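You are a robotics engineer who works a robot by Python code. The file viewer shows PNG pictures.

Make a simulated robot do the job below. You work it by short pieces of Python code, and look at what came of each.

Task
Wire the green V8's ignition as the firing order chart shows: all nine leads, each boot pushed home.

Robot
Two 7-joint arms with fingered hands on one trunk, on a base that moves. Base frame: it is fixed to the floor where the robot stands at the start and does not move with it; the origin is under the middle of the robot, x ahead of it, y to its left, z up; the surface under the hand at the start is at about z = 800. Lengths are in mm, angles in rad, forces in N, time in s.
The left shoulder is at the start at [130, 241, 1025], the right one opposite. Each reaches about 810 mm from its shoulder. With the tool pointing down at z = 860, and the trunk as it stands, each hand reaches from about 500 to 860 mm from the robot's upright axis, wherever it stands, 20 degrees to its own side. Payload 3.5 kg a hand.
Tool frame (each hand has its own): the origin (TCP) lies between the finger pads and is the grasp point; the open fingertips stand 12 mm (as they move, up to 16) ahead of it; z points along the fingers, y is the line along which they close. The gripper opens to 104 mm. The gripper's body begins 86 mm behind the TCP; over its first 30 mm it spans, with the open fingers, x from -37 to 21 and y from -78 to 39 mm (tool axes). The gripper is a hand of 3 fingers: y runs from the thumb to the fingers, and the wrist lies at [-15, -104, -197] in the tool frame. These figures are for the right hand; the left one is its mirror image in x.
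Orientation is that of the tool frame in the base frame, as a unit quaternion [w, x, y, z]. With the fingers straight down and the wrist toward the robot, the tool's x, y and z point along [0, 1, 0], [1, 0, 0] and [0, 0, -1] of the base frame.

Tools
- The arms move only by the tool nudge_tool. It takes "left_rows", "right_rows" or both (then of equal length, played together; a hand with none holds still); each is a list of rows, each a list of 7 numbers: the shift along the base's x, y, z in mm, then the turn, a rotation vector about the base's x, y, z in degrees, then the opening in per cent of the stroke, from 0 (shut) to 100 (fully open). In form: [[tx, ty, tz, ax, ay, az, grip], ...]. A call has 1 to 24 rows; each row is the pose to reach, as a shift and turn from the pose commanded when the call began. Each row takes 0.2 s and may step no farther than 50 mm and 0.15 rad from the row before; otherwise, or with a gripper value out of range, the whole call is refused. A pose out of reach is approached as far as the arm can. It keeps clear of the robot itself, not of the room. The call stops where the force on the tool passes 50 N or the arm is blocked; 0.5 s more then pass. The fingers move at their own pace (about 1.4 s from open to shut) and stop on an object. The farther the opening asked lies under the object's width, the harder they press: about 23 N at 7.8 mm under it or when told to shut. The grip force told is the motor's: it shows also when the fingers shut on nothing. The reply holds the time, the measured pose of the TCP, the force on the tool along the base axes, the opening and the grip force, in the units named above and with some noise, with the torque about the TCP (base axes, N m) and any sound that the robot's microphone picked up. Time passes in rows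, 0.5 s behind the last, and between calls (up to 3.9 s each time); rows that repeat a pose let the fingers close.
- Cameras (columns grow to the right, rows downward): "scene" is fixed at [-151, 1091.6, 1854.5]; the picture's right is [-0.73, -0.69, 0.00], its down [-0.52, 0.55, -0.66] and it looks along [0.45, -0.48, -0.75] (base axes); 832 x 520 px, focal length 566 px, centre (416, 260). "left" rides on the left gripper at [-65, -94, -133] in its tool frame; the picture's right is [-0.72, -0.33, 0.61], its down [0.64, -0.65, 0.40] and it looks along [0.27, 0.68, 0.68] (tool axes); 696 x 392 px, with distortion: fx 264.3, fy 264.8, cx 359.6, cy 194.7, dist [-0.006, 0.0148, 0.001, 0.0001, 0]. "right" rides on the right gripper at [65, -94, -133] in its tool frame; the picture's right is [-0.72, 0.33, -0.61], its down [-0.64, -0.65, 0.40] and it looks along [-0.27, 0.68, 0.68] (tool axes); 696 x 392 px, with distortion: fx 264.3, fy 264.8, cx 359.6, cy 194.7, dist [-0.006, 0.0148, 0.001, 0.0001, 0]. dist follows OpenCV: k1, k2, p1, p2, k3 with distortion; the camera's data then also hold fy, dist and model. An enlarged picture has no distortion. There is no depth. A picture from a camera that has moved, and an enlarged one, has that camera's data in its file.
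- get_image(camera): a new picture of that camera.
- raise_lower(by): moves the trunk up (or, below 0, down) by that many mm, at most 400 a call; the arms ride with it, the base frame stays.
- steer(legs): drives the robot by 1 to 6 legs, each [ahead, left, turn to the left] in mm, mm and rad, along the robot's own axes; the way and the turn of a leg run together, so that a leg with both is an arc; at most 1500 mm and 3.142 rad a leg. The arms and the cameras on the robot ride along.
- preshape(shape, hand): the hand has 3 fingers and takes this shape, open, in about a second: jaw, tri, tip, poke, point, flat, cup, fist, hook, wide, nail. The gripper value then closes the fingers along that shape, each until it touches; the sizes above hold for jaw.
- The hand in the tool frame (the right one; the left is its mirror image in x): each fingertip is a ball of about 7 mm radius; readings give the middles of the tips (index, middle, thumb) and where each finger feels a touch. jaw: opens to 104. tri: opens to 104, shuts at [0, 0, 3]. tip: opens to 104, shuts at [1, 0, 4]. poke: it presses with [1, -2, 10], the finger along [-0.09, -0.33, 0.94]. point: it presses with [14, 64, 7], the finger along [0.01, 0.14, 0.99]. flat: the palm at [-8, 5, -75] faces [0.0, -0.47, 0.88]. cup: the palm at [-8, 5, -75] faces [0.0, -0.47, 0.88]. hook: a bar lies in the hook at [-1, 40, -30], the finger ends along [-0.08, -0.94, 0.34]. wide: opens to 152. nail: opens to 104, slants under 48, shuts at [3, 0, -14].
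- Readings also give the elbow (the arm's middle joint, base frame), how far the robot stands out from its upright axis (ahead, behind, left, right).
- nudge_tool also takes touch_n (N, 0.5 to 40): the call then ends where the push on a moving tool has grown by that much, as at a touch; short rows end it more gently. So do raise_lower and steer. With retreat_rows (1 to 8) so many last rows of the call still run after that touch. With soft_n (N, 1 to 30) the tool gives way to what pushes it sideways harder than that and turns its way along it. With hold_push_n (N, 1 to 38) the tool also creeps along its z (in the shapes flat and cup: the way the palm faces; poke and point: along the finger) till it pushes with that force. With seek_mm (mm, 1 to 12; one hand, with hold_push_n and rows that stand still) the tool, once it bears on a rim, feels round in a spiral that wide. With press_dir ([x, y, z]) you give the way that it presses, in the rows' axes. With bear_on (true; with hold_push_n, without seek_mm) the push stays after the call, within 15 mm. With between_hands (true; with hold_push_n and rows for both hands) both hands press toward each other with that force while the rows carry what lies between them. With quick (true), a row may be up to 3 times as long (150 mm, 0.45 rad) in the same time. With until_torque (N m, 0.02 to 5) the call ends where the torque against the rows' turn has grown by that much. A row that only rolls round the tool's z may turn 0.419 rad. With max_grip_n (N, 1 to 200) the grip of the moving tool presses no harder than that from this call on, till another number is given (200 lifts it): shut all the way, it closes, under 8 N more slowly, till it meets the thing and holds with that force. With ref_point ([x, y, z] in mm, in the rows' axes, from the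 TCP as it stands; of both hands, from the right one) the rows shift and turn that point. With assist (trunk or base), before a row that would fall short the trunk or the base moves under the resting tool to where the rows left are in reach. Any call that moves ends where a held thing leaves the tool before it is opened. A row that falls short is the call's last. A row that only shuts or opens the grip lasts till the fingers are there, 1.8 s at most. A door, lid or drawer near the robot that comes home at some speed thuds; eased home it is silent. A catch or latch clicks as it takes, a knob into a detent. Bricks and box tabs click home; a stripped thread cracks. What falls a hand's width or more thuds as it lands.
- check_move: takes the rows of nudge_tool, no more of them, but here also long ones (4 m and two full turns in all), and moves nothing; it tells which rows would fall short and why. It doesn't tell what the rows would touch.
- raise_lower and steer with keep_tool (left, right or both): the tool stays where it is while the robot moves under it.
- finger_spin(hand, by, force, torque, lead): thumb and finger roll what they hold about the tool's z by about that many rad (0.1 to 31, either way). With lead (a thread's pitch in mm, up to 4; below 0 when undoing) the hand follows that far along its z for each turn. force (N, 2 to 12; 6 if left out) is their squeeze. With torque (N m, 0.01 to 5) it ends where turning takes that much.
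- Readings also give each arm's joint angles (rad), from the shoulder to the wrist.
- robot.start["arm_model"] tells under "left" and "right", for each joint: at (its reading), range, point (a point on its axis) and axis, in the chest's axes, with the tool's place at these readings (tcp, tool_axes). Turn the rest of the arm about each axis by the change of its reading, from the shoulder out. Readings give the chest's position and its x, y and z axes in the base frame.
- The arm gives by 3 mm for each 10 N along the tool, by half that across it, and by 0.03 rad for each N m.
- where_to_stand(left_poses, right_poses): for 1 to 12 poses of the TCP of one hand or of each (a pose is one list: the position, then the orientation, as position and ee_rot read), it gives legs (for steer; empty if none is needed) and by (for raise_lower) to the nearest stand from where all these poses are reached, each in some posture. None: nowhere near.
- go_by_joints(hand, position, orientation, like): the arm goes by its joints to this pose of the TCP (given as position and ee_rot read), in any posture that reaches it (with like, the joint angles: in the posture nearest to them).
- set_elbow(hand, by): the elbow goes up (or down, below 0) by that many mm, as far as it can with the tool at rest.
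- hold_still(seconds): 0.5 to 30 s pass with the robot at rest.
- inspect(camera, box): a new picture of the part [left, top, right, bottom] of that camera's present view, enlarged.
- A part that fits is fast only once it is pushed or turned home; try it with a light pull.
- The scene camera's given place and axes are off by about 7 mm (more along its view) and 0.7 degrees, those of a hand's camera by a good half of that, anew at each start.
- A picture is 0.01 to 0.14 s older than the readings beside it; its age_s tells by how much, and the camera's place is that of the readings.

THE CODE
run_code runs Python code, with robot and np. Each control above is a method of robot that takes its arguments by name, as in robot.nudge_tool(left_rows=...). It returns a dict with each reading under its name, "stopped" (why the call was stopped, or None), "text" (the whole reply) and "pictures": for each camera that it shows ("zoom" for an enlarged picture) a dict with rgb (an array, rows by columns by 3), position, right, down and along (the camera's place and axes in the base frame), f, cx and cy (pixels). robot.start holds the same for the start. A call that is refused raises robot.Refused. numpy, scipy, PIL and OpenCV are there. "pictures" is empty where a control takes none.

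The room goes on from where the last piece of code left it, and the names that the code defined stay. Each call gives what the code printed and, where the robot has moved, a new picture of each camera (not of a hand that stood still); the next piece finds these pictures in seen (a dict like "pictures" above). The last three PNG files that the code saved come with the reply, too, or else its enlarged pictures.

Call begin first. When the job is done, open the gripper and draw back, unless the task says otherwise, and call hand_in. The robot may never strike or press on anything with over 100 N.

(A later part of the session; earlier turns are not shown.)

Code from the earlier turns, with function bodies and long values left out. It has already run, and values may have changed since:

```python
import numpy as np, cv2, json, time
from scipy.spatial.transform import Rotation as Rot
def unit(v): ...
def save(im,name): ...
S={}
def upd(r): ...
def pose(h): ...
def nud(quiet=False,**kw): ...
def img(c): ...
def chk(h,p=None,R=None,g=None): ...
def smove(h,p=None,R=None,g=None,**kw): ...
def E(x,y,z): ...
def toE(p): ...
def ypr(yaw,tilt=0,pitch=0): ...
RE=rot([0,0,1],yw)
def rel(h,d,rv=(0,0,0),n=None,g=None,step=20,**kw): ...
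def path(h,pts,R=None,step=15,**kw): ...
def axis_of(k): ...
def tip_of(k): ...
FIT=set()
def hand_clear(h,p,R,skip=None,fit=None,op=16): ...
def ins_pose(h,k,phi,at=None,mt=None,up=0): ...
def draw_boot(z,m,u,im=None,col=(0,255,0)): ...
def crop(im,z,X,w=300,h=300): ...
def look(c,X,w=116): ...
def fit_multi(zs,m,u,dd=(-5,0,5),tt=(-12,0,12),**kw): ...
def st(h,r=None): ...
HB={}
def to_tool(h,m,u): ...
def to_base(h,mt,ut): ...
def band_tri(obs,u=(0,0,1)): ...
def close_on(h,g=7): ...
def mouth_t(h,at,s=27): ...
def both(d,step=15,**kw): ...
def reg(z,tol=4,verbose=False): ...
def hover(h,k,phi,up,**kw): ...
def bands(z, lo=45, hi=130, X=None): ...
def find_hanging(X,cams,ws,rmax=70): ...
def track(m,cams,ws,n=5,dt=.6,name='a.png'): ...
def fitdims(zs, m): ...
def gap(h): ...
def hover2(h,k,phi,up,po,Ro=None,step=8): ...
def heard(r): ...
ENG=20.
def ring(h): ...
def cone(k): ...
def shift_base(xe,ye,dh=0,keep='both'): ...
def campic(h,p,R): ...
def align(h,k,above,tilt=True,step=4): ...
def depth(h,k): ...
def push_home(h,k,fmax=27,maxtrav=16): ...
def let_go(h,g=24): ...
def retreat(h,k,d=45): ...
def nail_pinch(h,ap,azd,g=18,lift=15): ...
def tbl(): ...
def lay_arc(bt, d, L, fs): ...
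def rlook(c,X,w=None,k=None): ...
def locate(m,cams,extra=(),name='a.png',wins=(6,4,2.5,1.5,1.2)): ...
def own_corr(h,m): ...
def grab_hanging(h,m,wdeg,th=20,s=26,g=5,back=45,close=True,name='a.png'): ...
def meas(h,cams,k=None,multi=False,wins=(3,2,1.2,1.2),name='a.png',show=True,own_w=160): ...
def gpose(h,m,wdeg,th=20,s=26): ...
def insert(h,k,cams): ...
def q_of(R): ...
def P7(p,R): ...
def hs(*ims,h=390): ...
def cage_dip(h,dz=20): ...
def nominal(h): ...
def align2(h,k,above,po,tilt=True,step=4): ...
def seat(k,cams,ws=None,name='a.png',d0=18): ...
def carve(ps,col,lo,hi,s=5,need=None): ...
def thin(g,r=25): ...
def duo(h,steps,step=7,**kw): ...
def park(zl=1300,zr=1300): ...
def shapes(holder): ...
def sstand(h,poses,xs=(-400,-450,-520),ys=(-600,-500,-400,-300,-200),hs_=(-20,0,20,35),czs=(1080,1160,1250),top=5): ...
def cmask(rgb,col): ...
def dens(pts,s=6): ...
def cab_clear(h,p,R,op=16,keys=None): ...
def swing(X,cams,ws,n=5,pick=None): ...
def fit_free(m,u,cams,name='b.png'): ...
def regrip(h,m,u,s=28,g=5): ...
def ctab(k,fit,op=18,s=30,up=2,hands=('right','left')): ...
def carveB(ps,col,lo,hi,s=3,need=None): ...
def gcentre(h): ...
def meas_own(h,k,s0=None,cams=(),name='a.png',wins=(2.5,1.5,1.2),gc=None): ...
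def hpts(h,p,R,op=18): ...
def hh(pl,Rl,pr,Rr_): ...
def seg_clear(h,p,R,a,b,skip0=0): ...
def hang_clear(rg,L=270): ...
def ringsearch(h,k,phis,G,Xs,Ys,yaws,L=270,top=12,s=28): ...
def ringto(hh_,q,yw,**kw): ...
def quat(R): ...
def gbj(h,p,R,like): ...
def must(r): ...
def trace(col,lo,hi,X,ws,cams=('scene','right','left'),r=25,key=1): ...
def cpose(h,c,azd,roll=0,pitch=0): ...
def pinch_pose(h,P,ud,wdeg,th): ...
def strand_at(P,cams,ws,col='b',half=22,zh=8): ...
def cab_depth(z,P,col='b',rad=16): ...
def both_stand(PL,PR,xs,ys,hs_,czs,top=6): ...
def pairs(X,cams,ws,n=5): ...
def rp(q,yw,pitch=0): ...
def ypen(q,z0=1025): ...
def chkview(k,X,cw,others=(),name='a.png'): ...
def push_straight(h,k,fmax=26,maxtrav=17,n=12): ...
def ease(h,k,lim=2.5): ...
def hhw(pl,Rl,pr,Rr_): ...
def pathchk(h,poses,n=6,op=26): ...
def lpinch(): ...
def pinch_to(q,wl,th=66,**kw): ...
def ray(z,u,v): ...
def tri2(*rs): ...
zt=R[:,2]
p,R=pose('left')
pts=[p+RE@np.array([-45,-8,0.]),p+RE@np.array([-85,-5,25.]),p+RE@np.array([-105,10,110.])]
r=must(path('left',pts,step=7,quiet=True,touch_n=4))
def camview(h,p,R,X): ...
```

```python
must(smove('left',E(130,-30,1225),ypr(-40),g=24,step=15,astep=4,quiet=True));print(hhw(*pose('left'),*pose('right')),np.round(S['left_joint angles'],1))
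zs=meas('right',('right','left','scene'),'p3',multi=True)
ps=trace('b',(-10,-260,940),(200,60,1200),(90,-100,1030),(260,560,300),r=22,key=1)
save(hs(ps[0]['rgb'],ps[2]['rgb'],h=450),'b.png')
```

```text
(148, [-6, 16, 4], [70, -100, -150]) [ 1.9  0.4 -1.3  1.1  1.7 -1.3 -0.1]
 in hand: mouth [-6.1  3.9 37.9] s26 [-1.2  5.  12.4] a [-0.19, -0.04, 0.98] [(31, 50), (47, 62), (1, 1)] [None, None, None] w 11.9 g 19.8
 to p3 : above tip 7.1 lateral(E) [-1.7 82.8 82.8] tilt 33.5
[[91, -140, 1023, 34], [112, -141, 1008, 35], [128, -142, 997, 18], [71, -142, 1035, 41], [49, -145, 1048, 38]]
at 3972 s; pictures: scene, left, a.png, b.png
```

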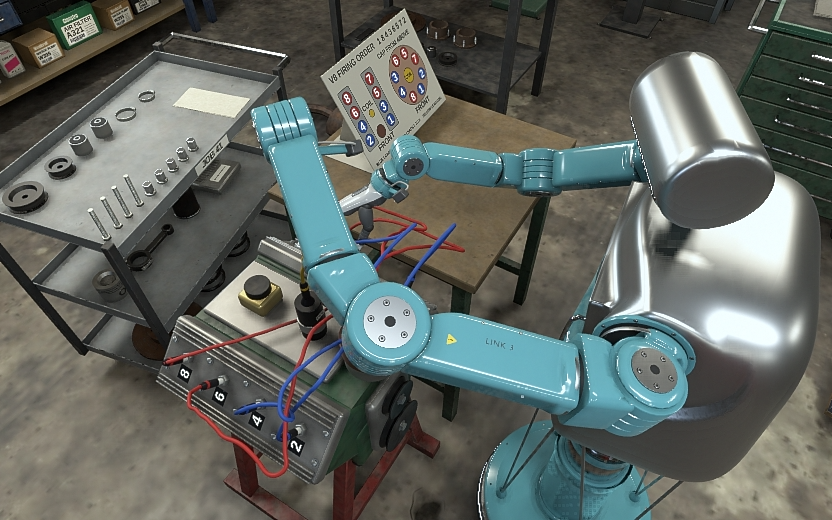

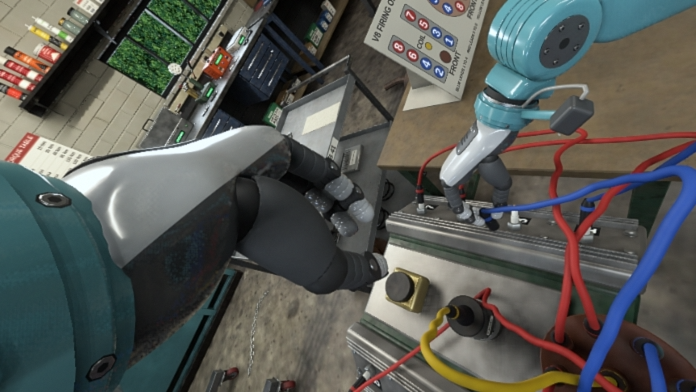

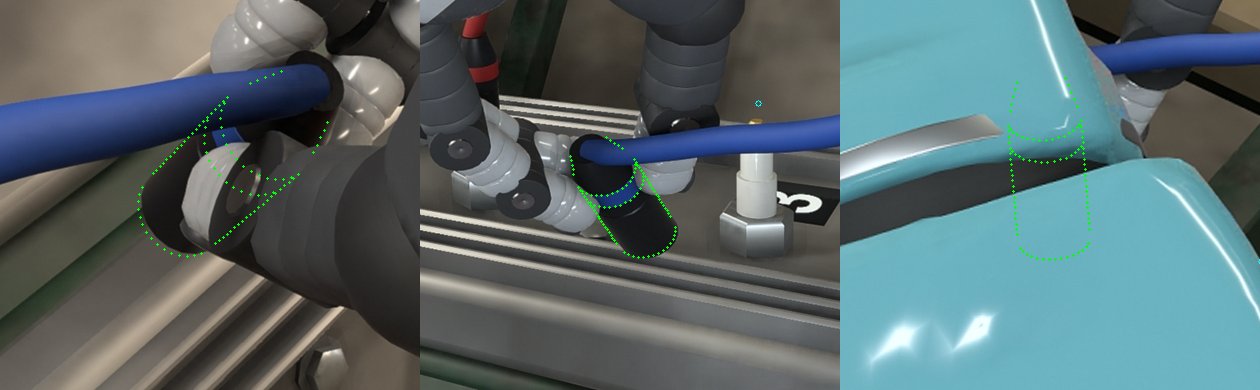

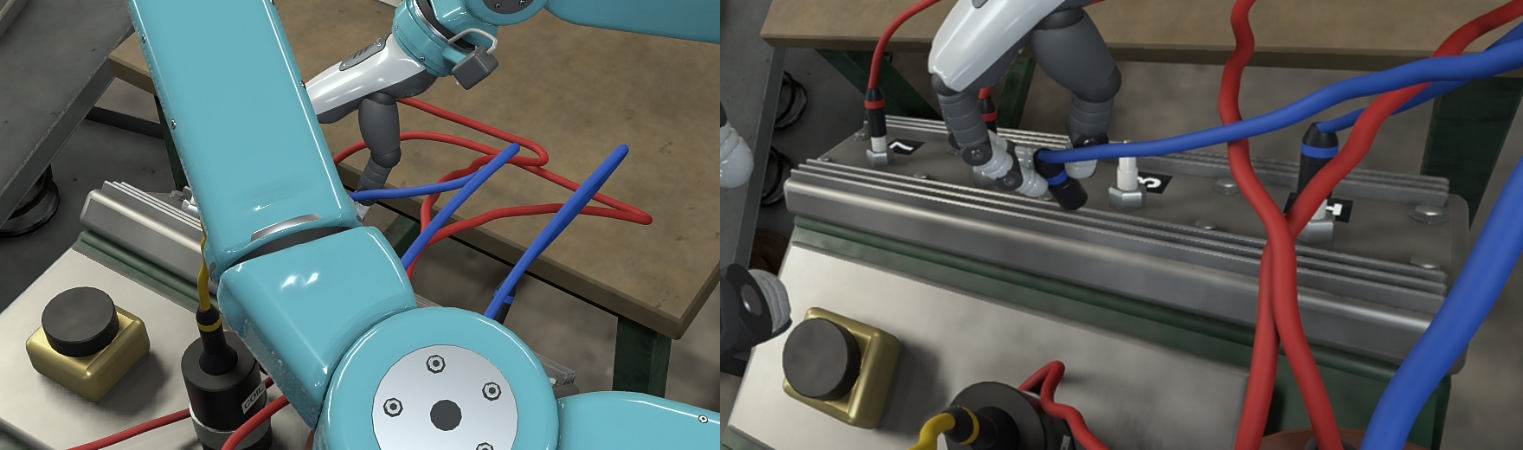

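```python
r=upd(robot.hold_still(seconds=.5));st('right',r);print(S['right_grip_width'],S['right_grip_force'])
HB['right']=(np.array([-7.,2.,30.5]),-unit(np.array([-.24,-.03,.97])))
m,u=to_base('right',*HB['right']);z=look('right',m+u*10,150)
m2,u2,info=fit_multi([z],m,u);print(to_tool('right',m2,u2),info)
mt,ut=HB['right']
for phi in (-100,-90,-80,-70):
    p,R=ins_pose('right','p3',phi,-ut,mt,0);print(phi,hand_clear('right',p,R,'p3',fit=FIT,op=18),[(k,cab_clear('right',p,R,18,[k])[0]) for k in '157'],toE(p+R@np.array([-15,-104,-197])).round(),chk('right',p,R)[0])
pH,RH=ins_pose('right','p3',-88,-ut,mt,ENG+22);print(ENG,toE(pH+RH@mt).round())
p0,R0=pose('right');rv=Rot.from_matrix(RH@R0.T).as_rotvec();print(np.degrees(np.linalg.norm(rv)))
way=[]
for t,mE in ((.25,(143,-165,935)),(.5,(143,-190,918)),(.75,(144,-213,895)),(1,toE(pH+RH@mt))):
    R=Rot.from_rotvec(rv*t).as_matrix()@R0;p=E(*mE)-R@mt;way.append((p,R))
    print(t,hand_clear('right',p,R,'p3',fit=FIT,op=18),[(k,cab_clear('right',p,R,18,[k])) for k in '157'],chk('right',p,R)[0])
save(draw_boot(z,m,u),'a.png')
```

```text
tips [[8.0, 13.1, 3.1], [-9.4, 11.1, 3.2], [0.9, -10.5, 1.8]] touch [[5.9, 10.1, 3.7], [-5.4, 8.0, 4.4], [0.9, -5.2, 2.6]]
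11.9 20.0
(array([-5.7,  3.1, 35.9]), array([ 0.2,  0.1, -1. ])) [(45, 55)]
-100 (40.5, 'cover-1') [('1', 62), ('5', 2), ('7', 16)] [  56. -416.  921.] True
-90 (40.5, 'cover-1') [('1', 57), ('5', 6), ('7', 12)] [  42. -404.  933.] True
-80 (40.5, 'cover-1') [('1', 54), ('5', 6), ('7', 9)] [  30. -390.  946.] True
-70 (40.5, 'cover-1') [('1', 52), ('5', -5), ('7', 7)] [  22. -375.  961.] True
20.0 [ 146. -228.  863.]
38.71618185200666
0.25 (89.5, 'cover-1') [('1', (57, '1', [65, -94, -140])), ('5', (81, '5', [65, -94, -140])), ('7', (32, '7', [0, -34, -52]))] True
0.5 (93.2, 'p5') [('1', (61, '1', [65, -94, -140])), ('5', (43, '5', [-19, 44, -33])), ('7', (25, '7', [0, -34, -52]))] True
0.75 (76.0, 'p5') [('1', (81, '1', [0, -27, -19])), ('5', (-1, '5', [-19, 44, -33])), ('7', (-8, '7', [0, -33, -61]))] True
1 (66.9, 'p5') [('1', (71, '1', [0, -27, -19])), ('5', (-2, '5', [10, 34, -37])), ('7', (7, '7', [12, 31, -71]))] True
at 3972 s; pictures: scene, a.png
```

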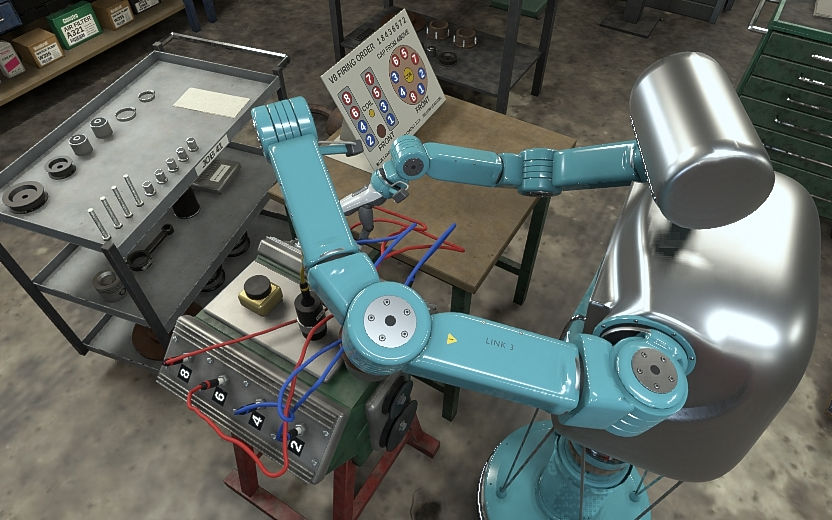

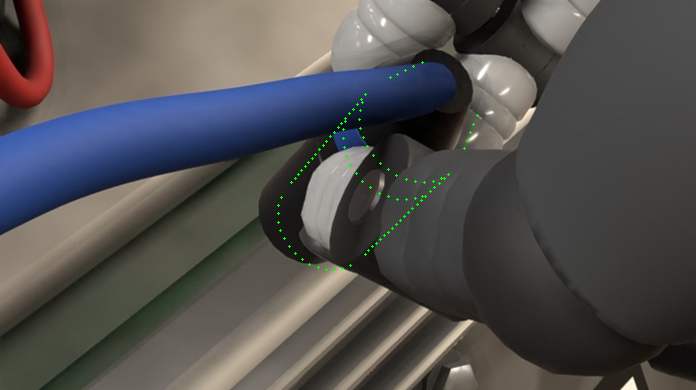

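```python
HB['right']=(np.array([-6.,3.,34.]),-unit(np.array([-.2,-.04,.98])))
for p,R in way[:2]:
    r=must(smove('right',p+[0,0,4],R,step=5,astep=2,quiet=True,touch_n=4));print(S['right_contact_force'],S['right_grip_width'],S['right_grip_force'])
upd(robot.hold_still(seconds=.5))
zs=meas('right',('right','left'),'p3',multi=True)
save(hs(img('right')['rgb'],look('left',E(120,-170,950),300)['rgb'],h=420),'b.png')
```

```text
[-0.7, -0.5, 0.0] 11.9 20.8
[1.1, 0.1, -0.2] 11.8 20.0
 in hand: mouth [-3.2  1.7 29.5] s26 [1.2 3.1 3.9] a [-0.17, -0.06, 0.98] [(34, 55), (52, 69)] [(1, [-1.3, -0.1]), (1, [-0.2, -0.4])] w 11.8 g 20.5
 to p3 : above tip 39.1 lateral(E) [-2.7 50.2 50.2] tilt 15.2
at 3977 s; pictures: scene, right, a.png, b.png
```

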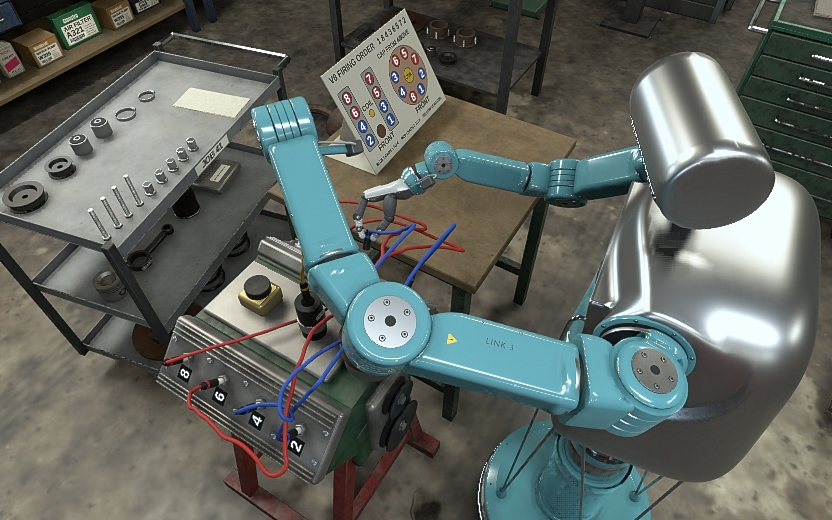

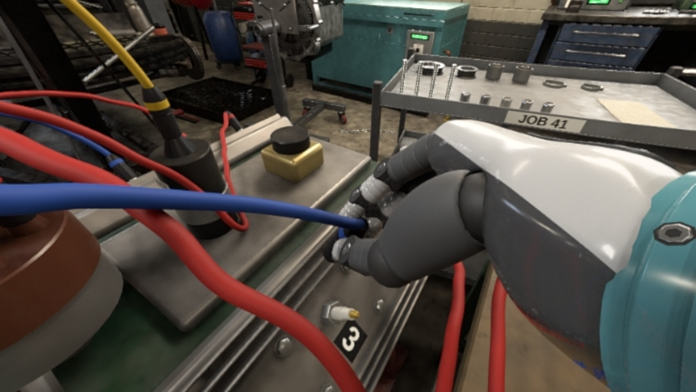

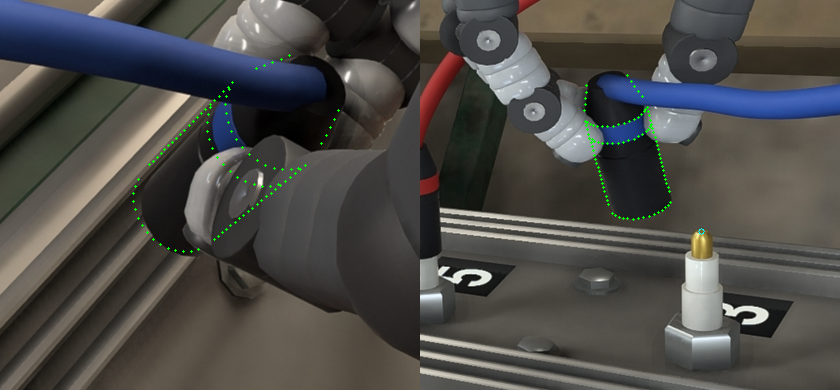

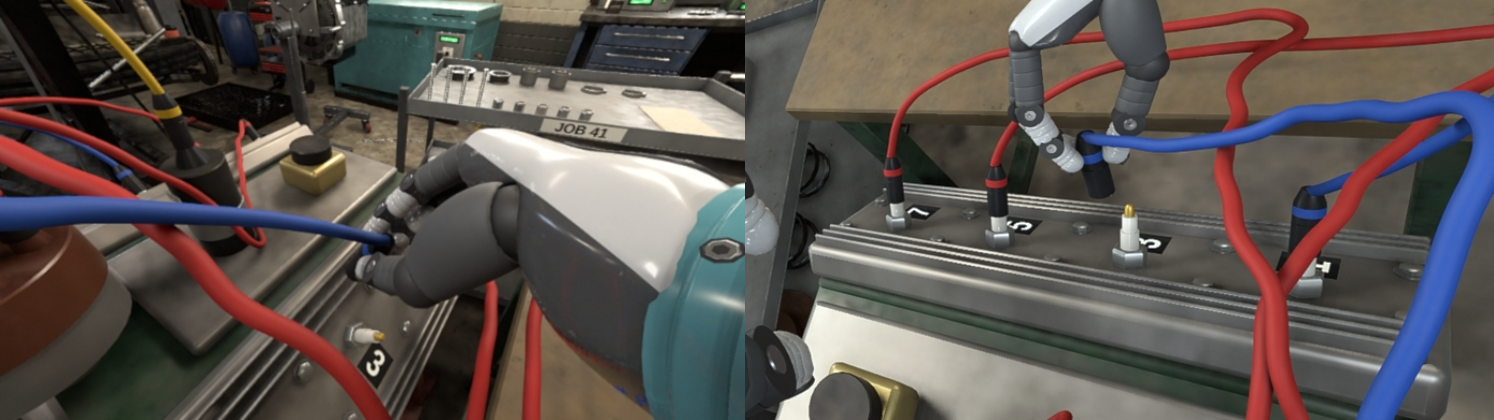

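```python
mt,ut=HB['right']
pH,RH=ins_pose('right','p3',-88,-ut,mt,ENG+18)
p0,R0=pose('right');rv=Rot.from_matrix(RH@R0.T).as_rotvec();print(np.degrees(np.linalg.norm(rv)))
Rm=Rot.from_rotvec(rv*.5).as_matrix()@R0;pm=E(144,-212,893)-Rm@mt
for p,R in ((pm,Rm),(pH,RH)):
    r=smove('right',p,R,step=4,astep=1.5,quiet=True,touch_n=5);print(r and r['stopped'],S['right_contact_force'],S['right_grip_width'],S['right_grip_force'])
    if r is None or r['stopped']: break
upd(robot.hold_still(seconds=.5));print(np.round(S['right_joint angles'],2))
zs=meas('right',('right','left'),'p3',multi=True)
save(hs(img('right')['rgb'],look('left',E(120,-170,950),300)['rgb'],h=420),'b.png')
```

```text
15.77736317651518
None [0.1, 1.0, -0.2] 11.7 19.3
None [-0.4, 0.4, 1.2] 11.6 19.6
[ 0.6  0.3 -0.3  1.2  1.5 -0.7 -0.2]
 in hand: mouth [-4.5  1.4 30.3] s26 [0.5 3.8 4.9] a [-0.19, -0.09, 0.98] [(47, 56), (64, 70)] [(1, [-1.4, -1.1]), (1, [-0.3, -0.4])] w 11.6 g 18.7
 to p3 : above tip 17.5 lateral(E) [ 1.4 -1.  -1. ] tilt 2.7
at 3982 s; pictures: scene, right, a.png, b.png
```

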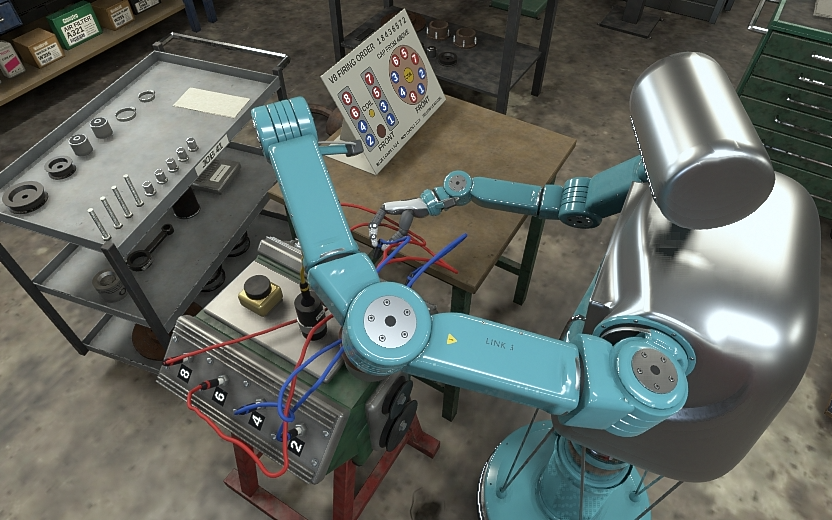

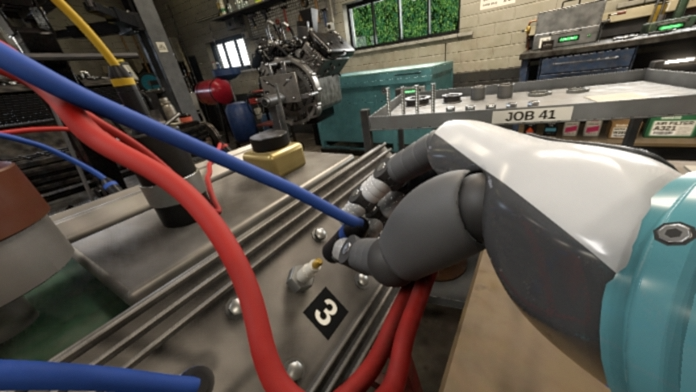

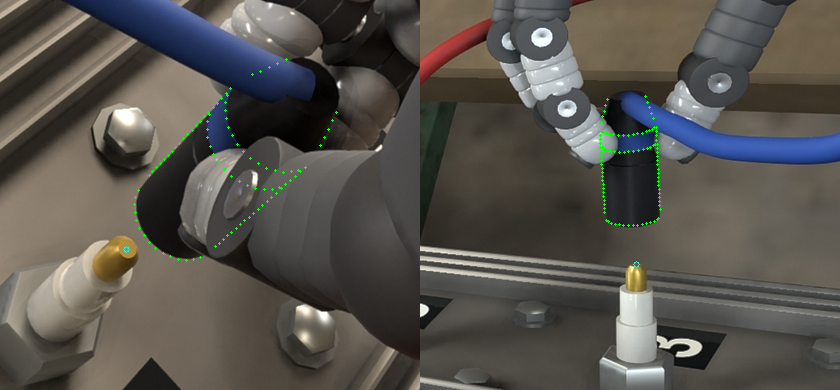

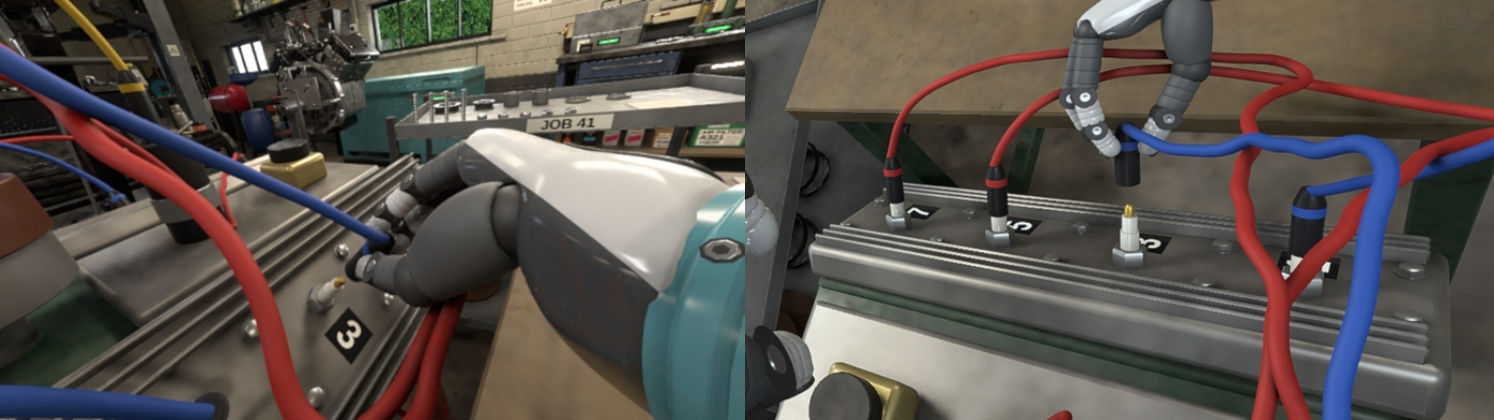

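```python
must(align('right','p3',6,step=3));upd(robot.hold_still(seconds=.5))
zs=meas('right',('right','left'),'p3');print(S['right_contact_force'])
```

```text
in hand: mouth [-4.4  1.2 29.8] s26 [0.5 3.7 4.3] a [-0.19, -0.09, 0.98] [(46, 57), (65, 71)] [None, (1, [-0.3, -0.3])] w 11.6 g 18.5
 to p3 : above tip 5.5 lateral(E) [-0.7  0.6  0.6] tilt 0.3
[0.3, 0.7, -0.4]
at 3984 s; pictures: scene, right, a.png
```

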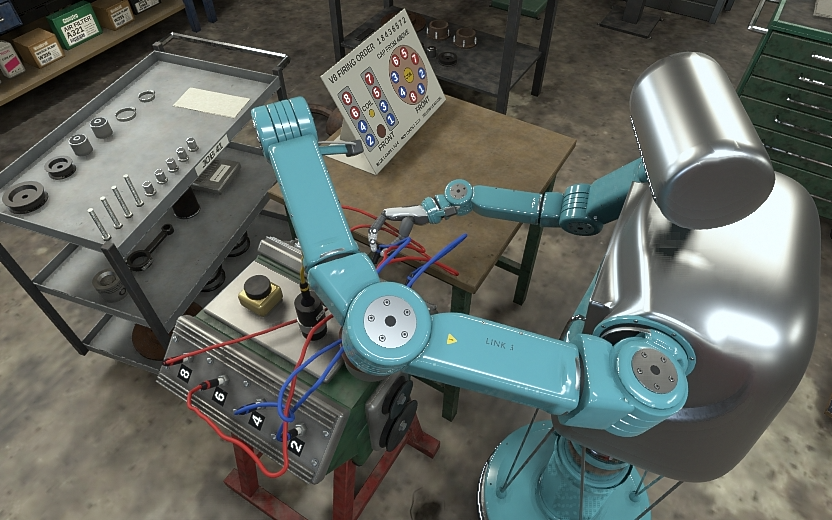

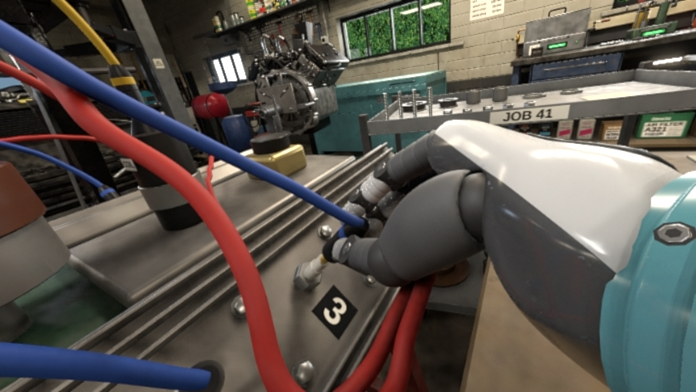

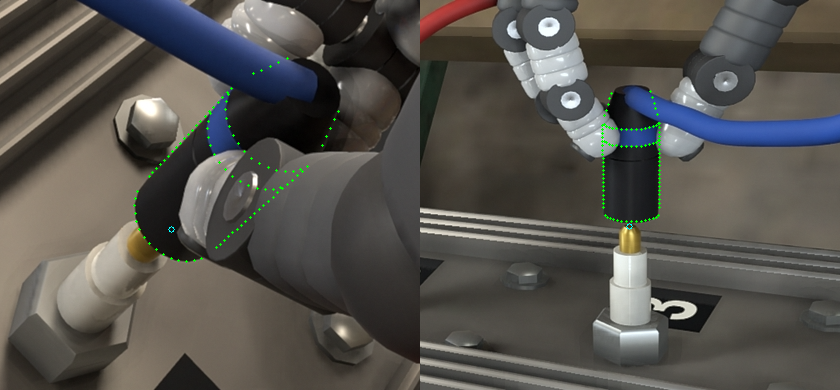

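```python
rel('right',RE@np.array([.4,-.3,-.3]),n=1,quiet=True)
a=axis_of('p3');d=depth('right','p3')
r=rel('right',a*(15-d),step=2,touch_n=3,quiet=True);d=depth('right','p3');print('first stop at depth %.1f'%d,S['right_contact_force'])
ok=False
if d>6:
    nud(quiet=True,right_rows=[[0,0,0,0,0,0,0]]*2,max_grip_n=22)
    ok=push_straight('right','p3',fmax=23);ease('right','p3')
ims=[cv2.resize(look(c,tip_of('p3'),w)['rgb'],(640,360)) for c,w in (('right',170),('left',90))];save(np.hstack(ims),'a.png')
```

```text
stop=stopped in row 11 (right hand): the force on the tool changed by as much as was asked; the commanded pose now lies on the row's line, as far along as the tool got | r p=[505.0, 528.9, 860.0] F=[-0.8, -0.7, 0.1] w=11.5 g=19.4 || right joints allow a turn about the tool's z of: [0.0, -0.524] / stopped in row 11 (right hand): the force on the tool changed by as much as was asked; the commanded pose now lies on the row's line, as far along as the tool got
first stop at depth 10.5 [-0.8, -0.7, 0.1]
  depth~10.1 F=4.5 side=[-0.2  0.8  0.8] w=10.0 g=22 [ 0.6 -0.7  0.2] [-0.03, -0.03, -0.11] 
  depth~11.9 F=6.4 side=[ 0.1 -0.5 -0.5] w=10.0 g=22 [ 0.7  1.2 -0.5] [-0.07, -0.05, -0.1] 
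  depth~14.2 F=8.9 side=[ 0.4 -0.4 -0.4] w=10.0 g=22 [ 0.8  1.8 -3.1] [-0.02, -0.06, -0.07] 
  depth~14.6 F=11.5 side=[-0.4 -1.2 -1.2] w=10.1 g=23 [ 0.2  2.7 -2.8] [-0.07, -0.06, -0.05] 
  depth~16.2 F=14.8 side=[-0.9 -0.9 -0.9] w=10.1 g=22 [ 0.5  4.1 -3.7] [-0.01, -0.02, -0.03] 
  depth~15.9 F=16.2 side=[-1.1 -0.6 -0.6] w=10.4 g=22 [ 1.9  3.6 -3.8] [0.03, -0.03, -0.06] 
  depth~20.6 F=13.0 side=[0.5 0.  0. ] w=10.4 g=22 [ 1.4  7.4 -6.6] [0.01, -0.06, -0.08] ['heard: snap']
  depth~21.0 F=15.6 side=[-1.3  0.3  0.3] w=10.4 g=22 [ 1.5  7.6 -6.9] [0.05, -0.08, -0.07] 
 tips [[9.3, 14.7, 3.6], [-7.6, 10.5, 2.6], [1.9, -8.6, 1.9]] touch [[6.6, 11.2, 3.2], [-3.9, 9.2, 7.5], [2.0, -4.0, 2.1]]
eased [4.4, -1.2, 0.0] depth~19.1
at 3995 s; pictures: scene, right, a.png
```

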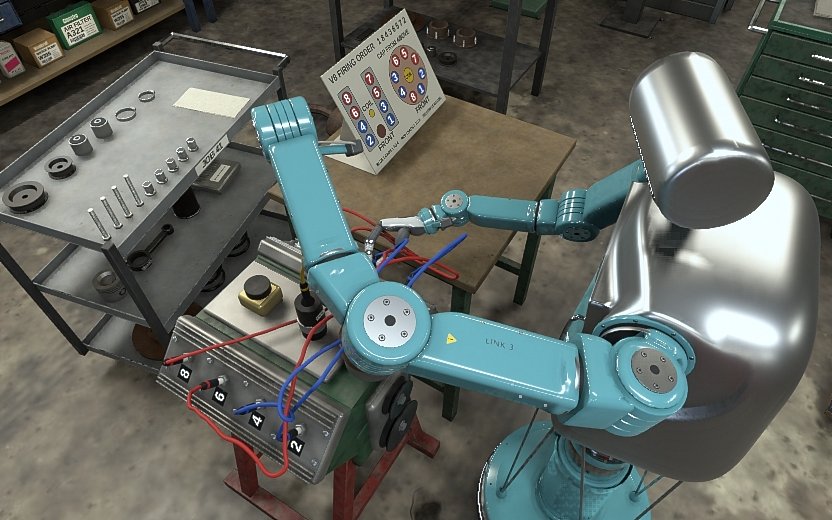

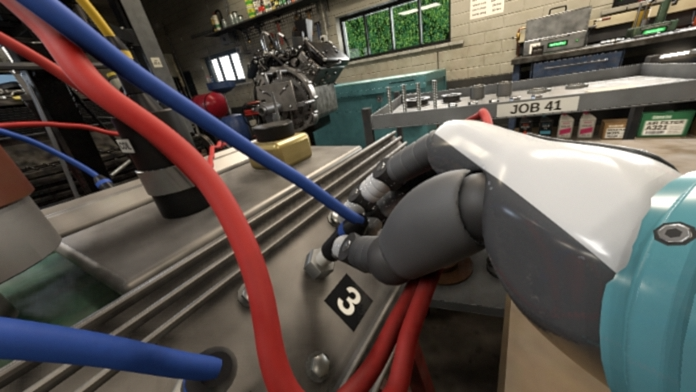

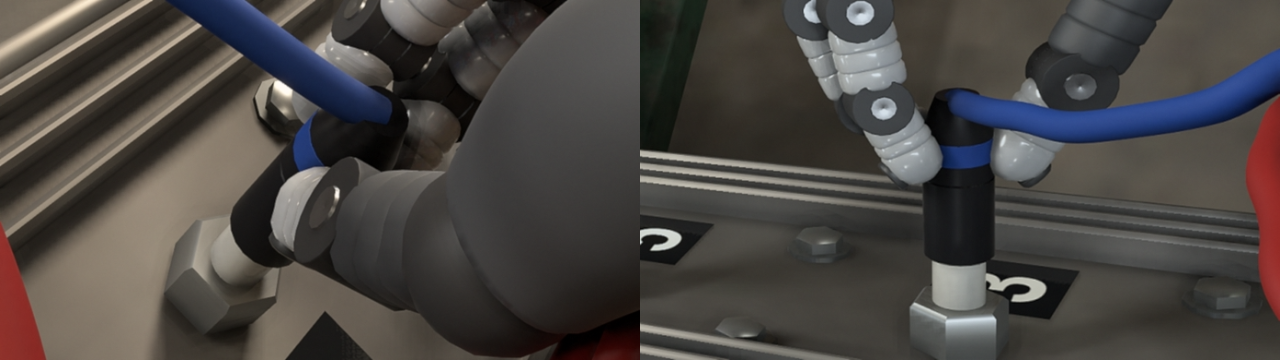

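```python
let_go('right',26);FIT.add('p3');r=upd(robot.hold_still(seconds=.5));st('right',r);print(S['right_contact_force'])
p,R=pose('right');a=axis_of('p3')
r=must(path('right',[p-a*25,p-a*55+RE@np.array([5,0,0.]),p-a*90+RE@np.array([15,0,25.])],step=6,quiet=True,touch_n=5));print(S['right_contact_force'],toE(pose('right')[0]).round())
seat('p3',('right','left'))
save(hs(img('right')['rgb'],look('left',E(120,-170,950),320)['rgb'],h=420),'b.png')
```

```text
tips [[8.4, 18.9, 4.8], [-9.3, 16.8, 3.7], [0.2, -18.5, 2.0]] touch None
[0.3, 0.0, 0.0]
[-0.5, 1.4, 0.3] [ 154. -282.  940.]
p3 depth 19.5 lateral [-0.   0.8  0.8] tilt 0.4 [(71, 75), (78, 89)]
at 4003 s; pictures: scene, right, a.png, b.png
```

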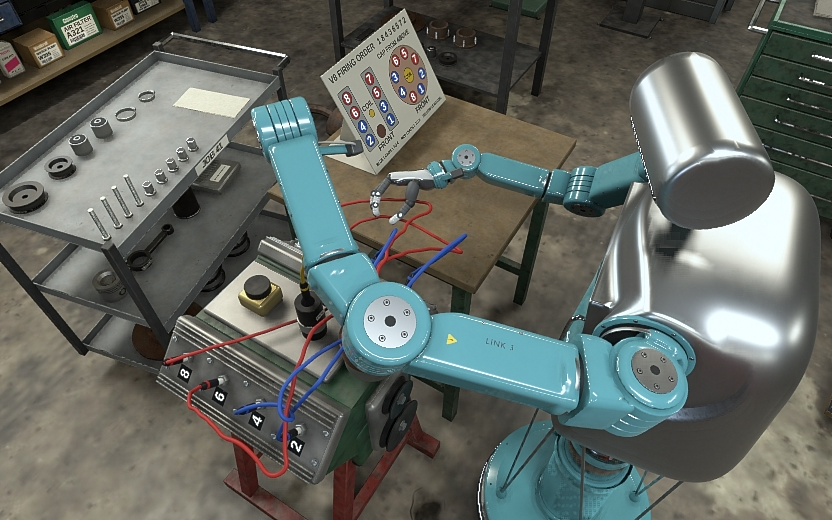

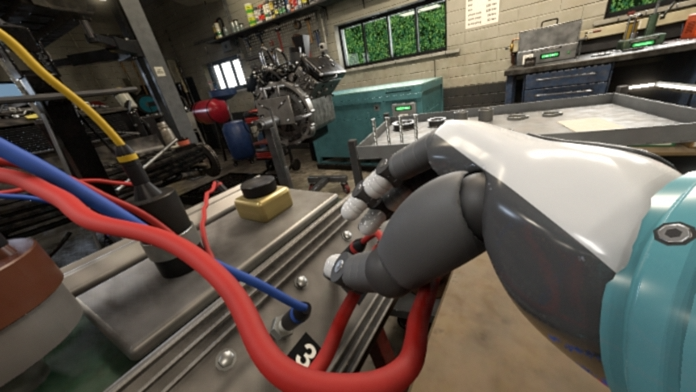

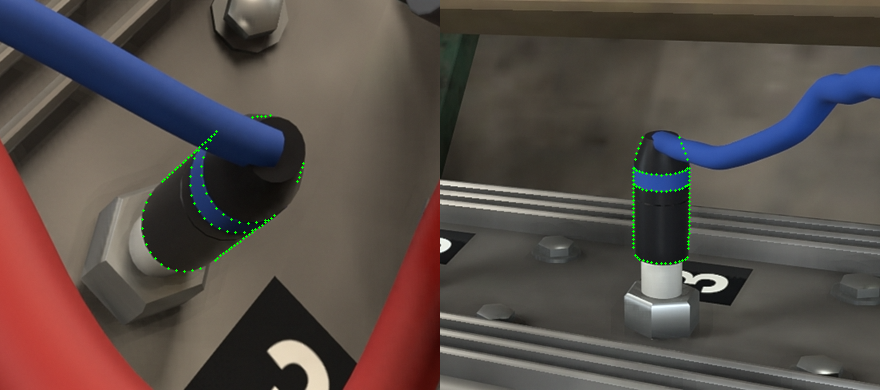

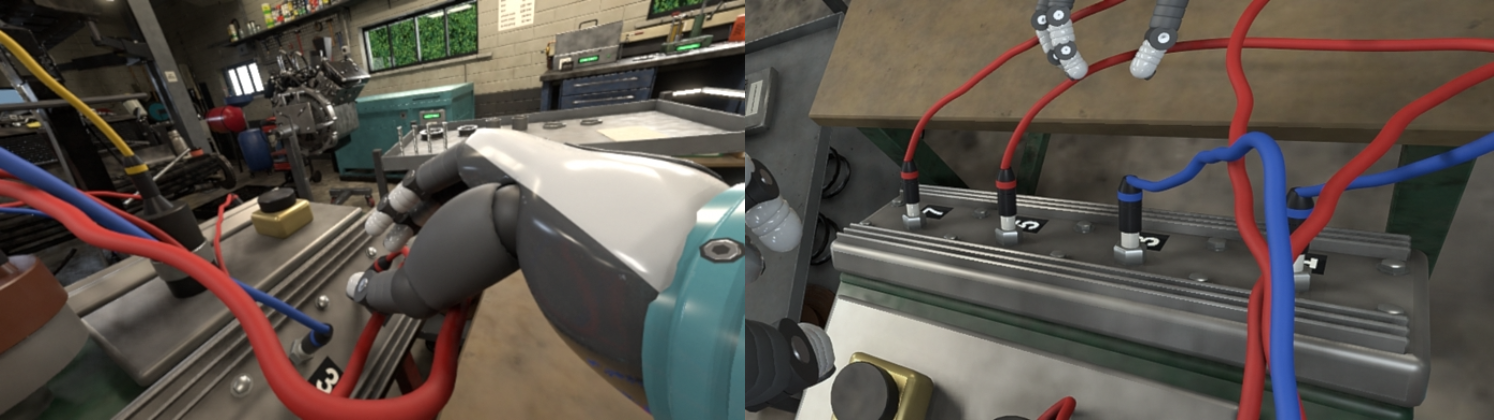

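```python
p,R=pose('right')
r=must(path('right',[p+RE@np.array([0,-10,50.]),p+RE@np.array([0,-20,130.])],step=10,quiet=True,touch_n=5));print(S['right_contact_force'])
for q,yw in (((230,-330,1110),45),((230,-330,1110),70),((200,-340,1130),60)):
    print(q,yw,[camview('right',E(*q),ypr(yw),tip_of(k))[1] for k in ('p1','p3','p5','p7')],chk('right',E(*q),ypr(yw))[0],hand_clear('right',E(*q),ypr(yw),None,fit=FIT,op=26))
```

```text
[-0.1, -0.2, 0.4]
(230, -330, 1110) 45 [(23, 228), (152, 220), (237, 215), (298, 212)] True (246.8, 'p5')
(230, -330, 1110) 70 [(115, 171), (203, 201), (270, 224), (324, 243)] False (246.3, 'p5')
(200, -340, 1130) 60 [(117, 194), (206, 209), (272, 221), (324, 230)] True (271.2, 'p5')
at 4009 s; pictures: scene, right
```

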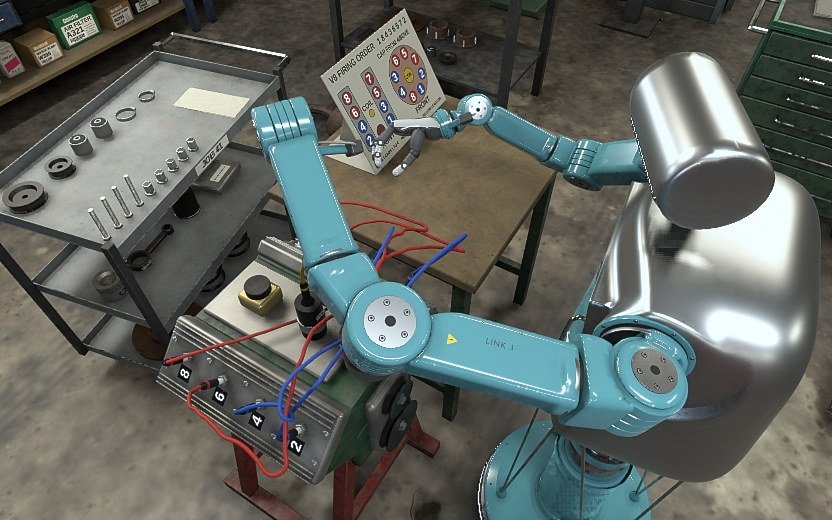

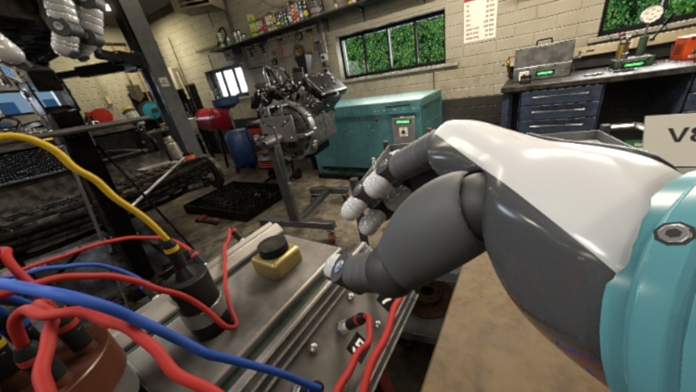

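```python
must(smove('right',E(170,-290,1130),ypr(55),step=15,astep=4,quiet=True));print(hhw(*pose('left'),*pose('right')))
def seats(ks,cams,ws=None,name='a.png',sz=230):
    cols=[]
    for k in ks:
        a=axis_of(k);m=tip_of(k)+a*19;u=-a
        zs=[rlook(c,m+u*16,(ws or {}).get(c)) for c in cams]
        m2,u2,info=fit_multi(zs,m,u,tt=(0,),wins=(2,1.5,1.2));d=m2-tip_of(k)
        print(k,'depth %.1f'%(d@a),'lateral',((d-a*(d@a))@RE).round(1),'tilt %.1f'%np.degrees(np.arccos(min(1,-u2@a))),info)
        cols.append(np.vstack([cv2.resize(crop(draw_boot(z,m2,u2),z,m2+u2*14,330,330),(sz,sz)) for z in zs]))
    save(np.hstack(cols),name)
seats(('p1','p3','p5','p7'),('right','left'),{'right':90,'left':70},sz=330)
```

```text
(190, [-10, 33, -37], [12, 30, -82])
p1 depth 19.1 lateral [-0.2  1.2  1.2] tilt 0.8 [(13, 29), (66, 67)]
p3 depth 19.6 lateral [-0.6  1.3  1.3] tilt 0.6 [(14, 31), (81, 88)]
p5 depth 22.1 lateral [ 2.2 -2.4 -2.4] tilt 2.1 [(29, 32), (90, 92)]
p7 depth 27.1 lateral [ 1.9 -1.  -1. ] tilt 2.2 [(83, 91), (33, 40)]
at 4013 s; pictures: scene, right, a.png
```

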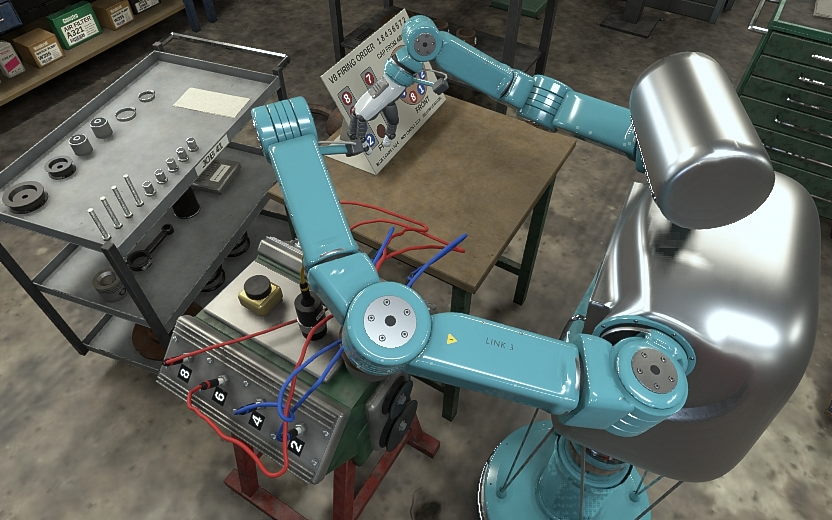

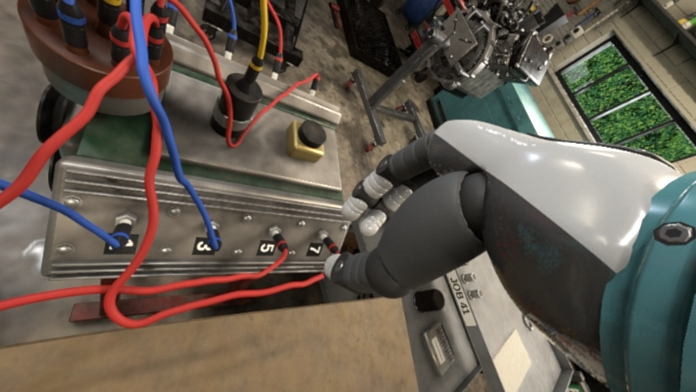

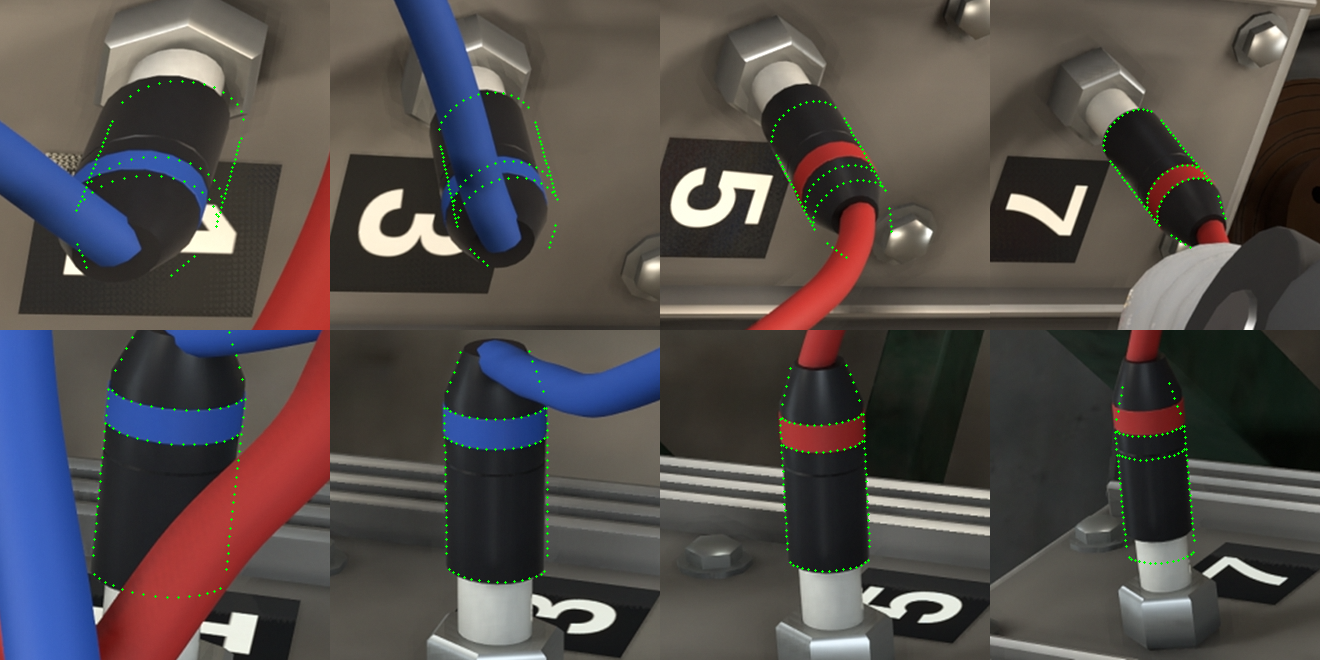

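```python
for q,yw in (((60,230,1200),-20),((100,230,1180),-30),((60,200,1220),0),((120,180,1200),-20),((40,260,1200),20)):
    print(q,yw,[camview('left',E(*q),ypr(yw),tip_of(k))[1] for k in ('p2','p4','p6','p8','cC','coil')],chk('left',E(*q),ypr(yw))[0])
for q,yw in (((60,-130,1220),30),((100,-120,1220),50),((140,-150,1200),55)):
    print(q,yw,[camview('right',E(*q),ypr(yw),tip_of(k))[1] for k in ('c1','c4','c6','c5','cC','coil')],chk('right',E(*q),ypr(yw))[0])
print(sorted(FIT))
```

```text
(60, 230, 1200) -20 [(516, 304), (461, 265), (421, 237), (390, 215), (651, 151), (509, 123)] True
(100, 230, 1180) -30 [(544, 315), (473, 280), (423, 255), (386, 236), (660, 128), (502, 122)] True
(60, 200, 1220) 0 [(503, 321), (465, 268), (437, 228), (414, 197), (705, 239), (563, 150)] True
(120, 180, 1200) -20 [(539, 365), (474, 312), (428, 274), (394, 246), (712, 218), (532, 165)] True
(40, 260, 1200) 20 [(533, 298), (508, 236), (488, 188), (473, 149), (889, 280), (708, 123)] True
(60, -130, 1220) 30 [(105, 248), (115, 196), (179, 201), (189, 224), (146, 220), (264, 190)] True
(100, -120, 1220) 50 [(99, 221), (132, 177), (187, 198), (186, 221), (148, 206), (272, 210)] True
(140, -150, 1200) 55 [(66, 172), (110, 134), (166, 162), (162, 186), (121, 163), (258, 187)] True
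['c1', 'c2', 'c3', 'c4', 'c5', 'c6', 'c7', 'c8', 'cC', 'coil', 'p1', 'p2', 'p3', 'p4', 'p5', 'p6', 'p7', 'p8']
at 4013 s; pictures: scene
```

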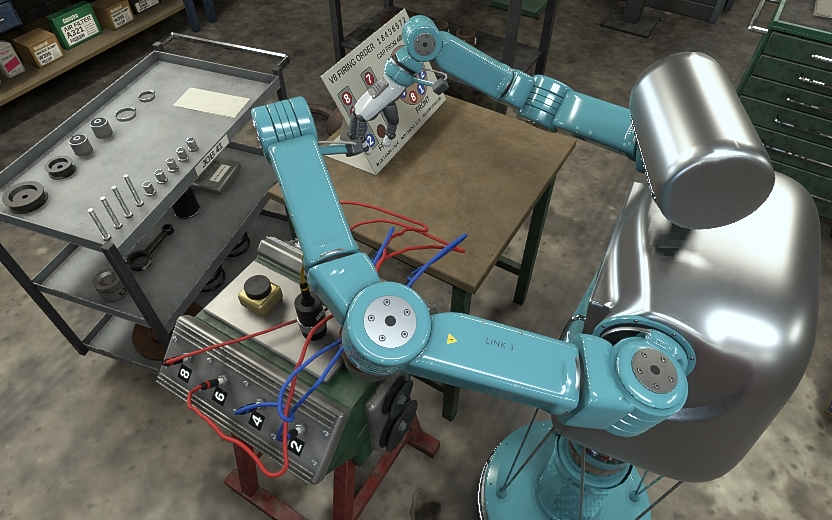

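```python
must(smove('left',E(110,100,1250),ypr(-30),step=20,astep=4,quiet=True))
must(smove('left',E(70,230,1210),ypr(-20),step=20,astep=4,quiet=True))
must(smove('right',E(80,-250,1170),ypr(45,0,15),step=20,astep=4,quiet=True))
upd(robot.hold_still(seconds=1))
ims=[look('left',tip_of(k),60)['rgb'] for k in ('p2','p4','p6','p8')]
save(np.hstack([cv2.resize(i[:,150:546],(360,356)) for i in ims]),'a.png')
save(hs(look('left',E(0,0,975),150)['rgb'],look('right',E(0,0,975),170)['rgb'],h=460),'b.png')
save(hs(look('left',E(150,0,985),90)['rgb'],look('right',E(150,0,985),90)['rgb'],h=392),'c.png')
```

```text
at 4020 s; pictures: scene, right, left, a.png, b.png, c.png
```

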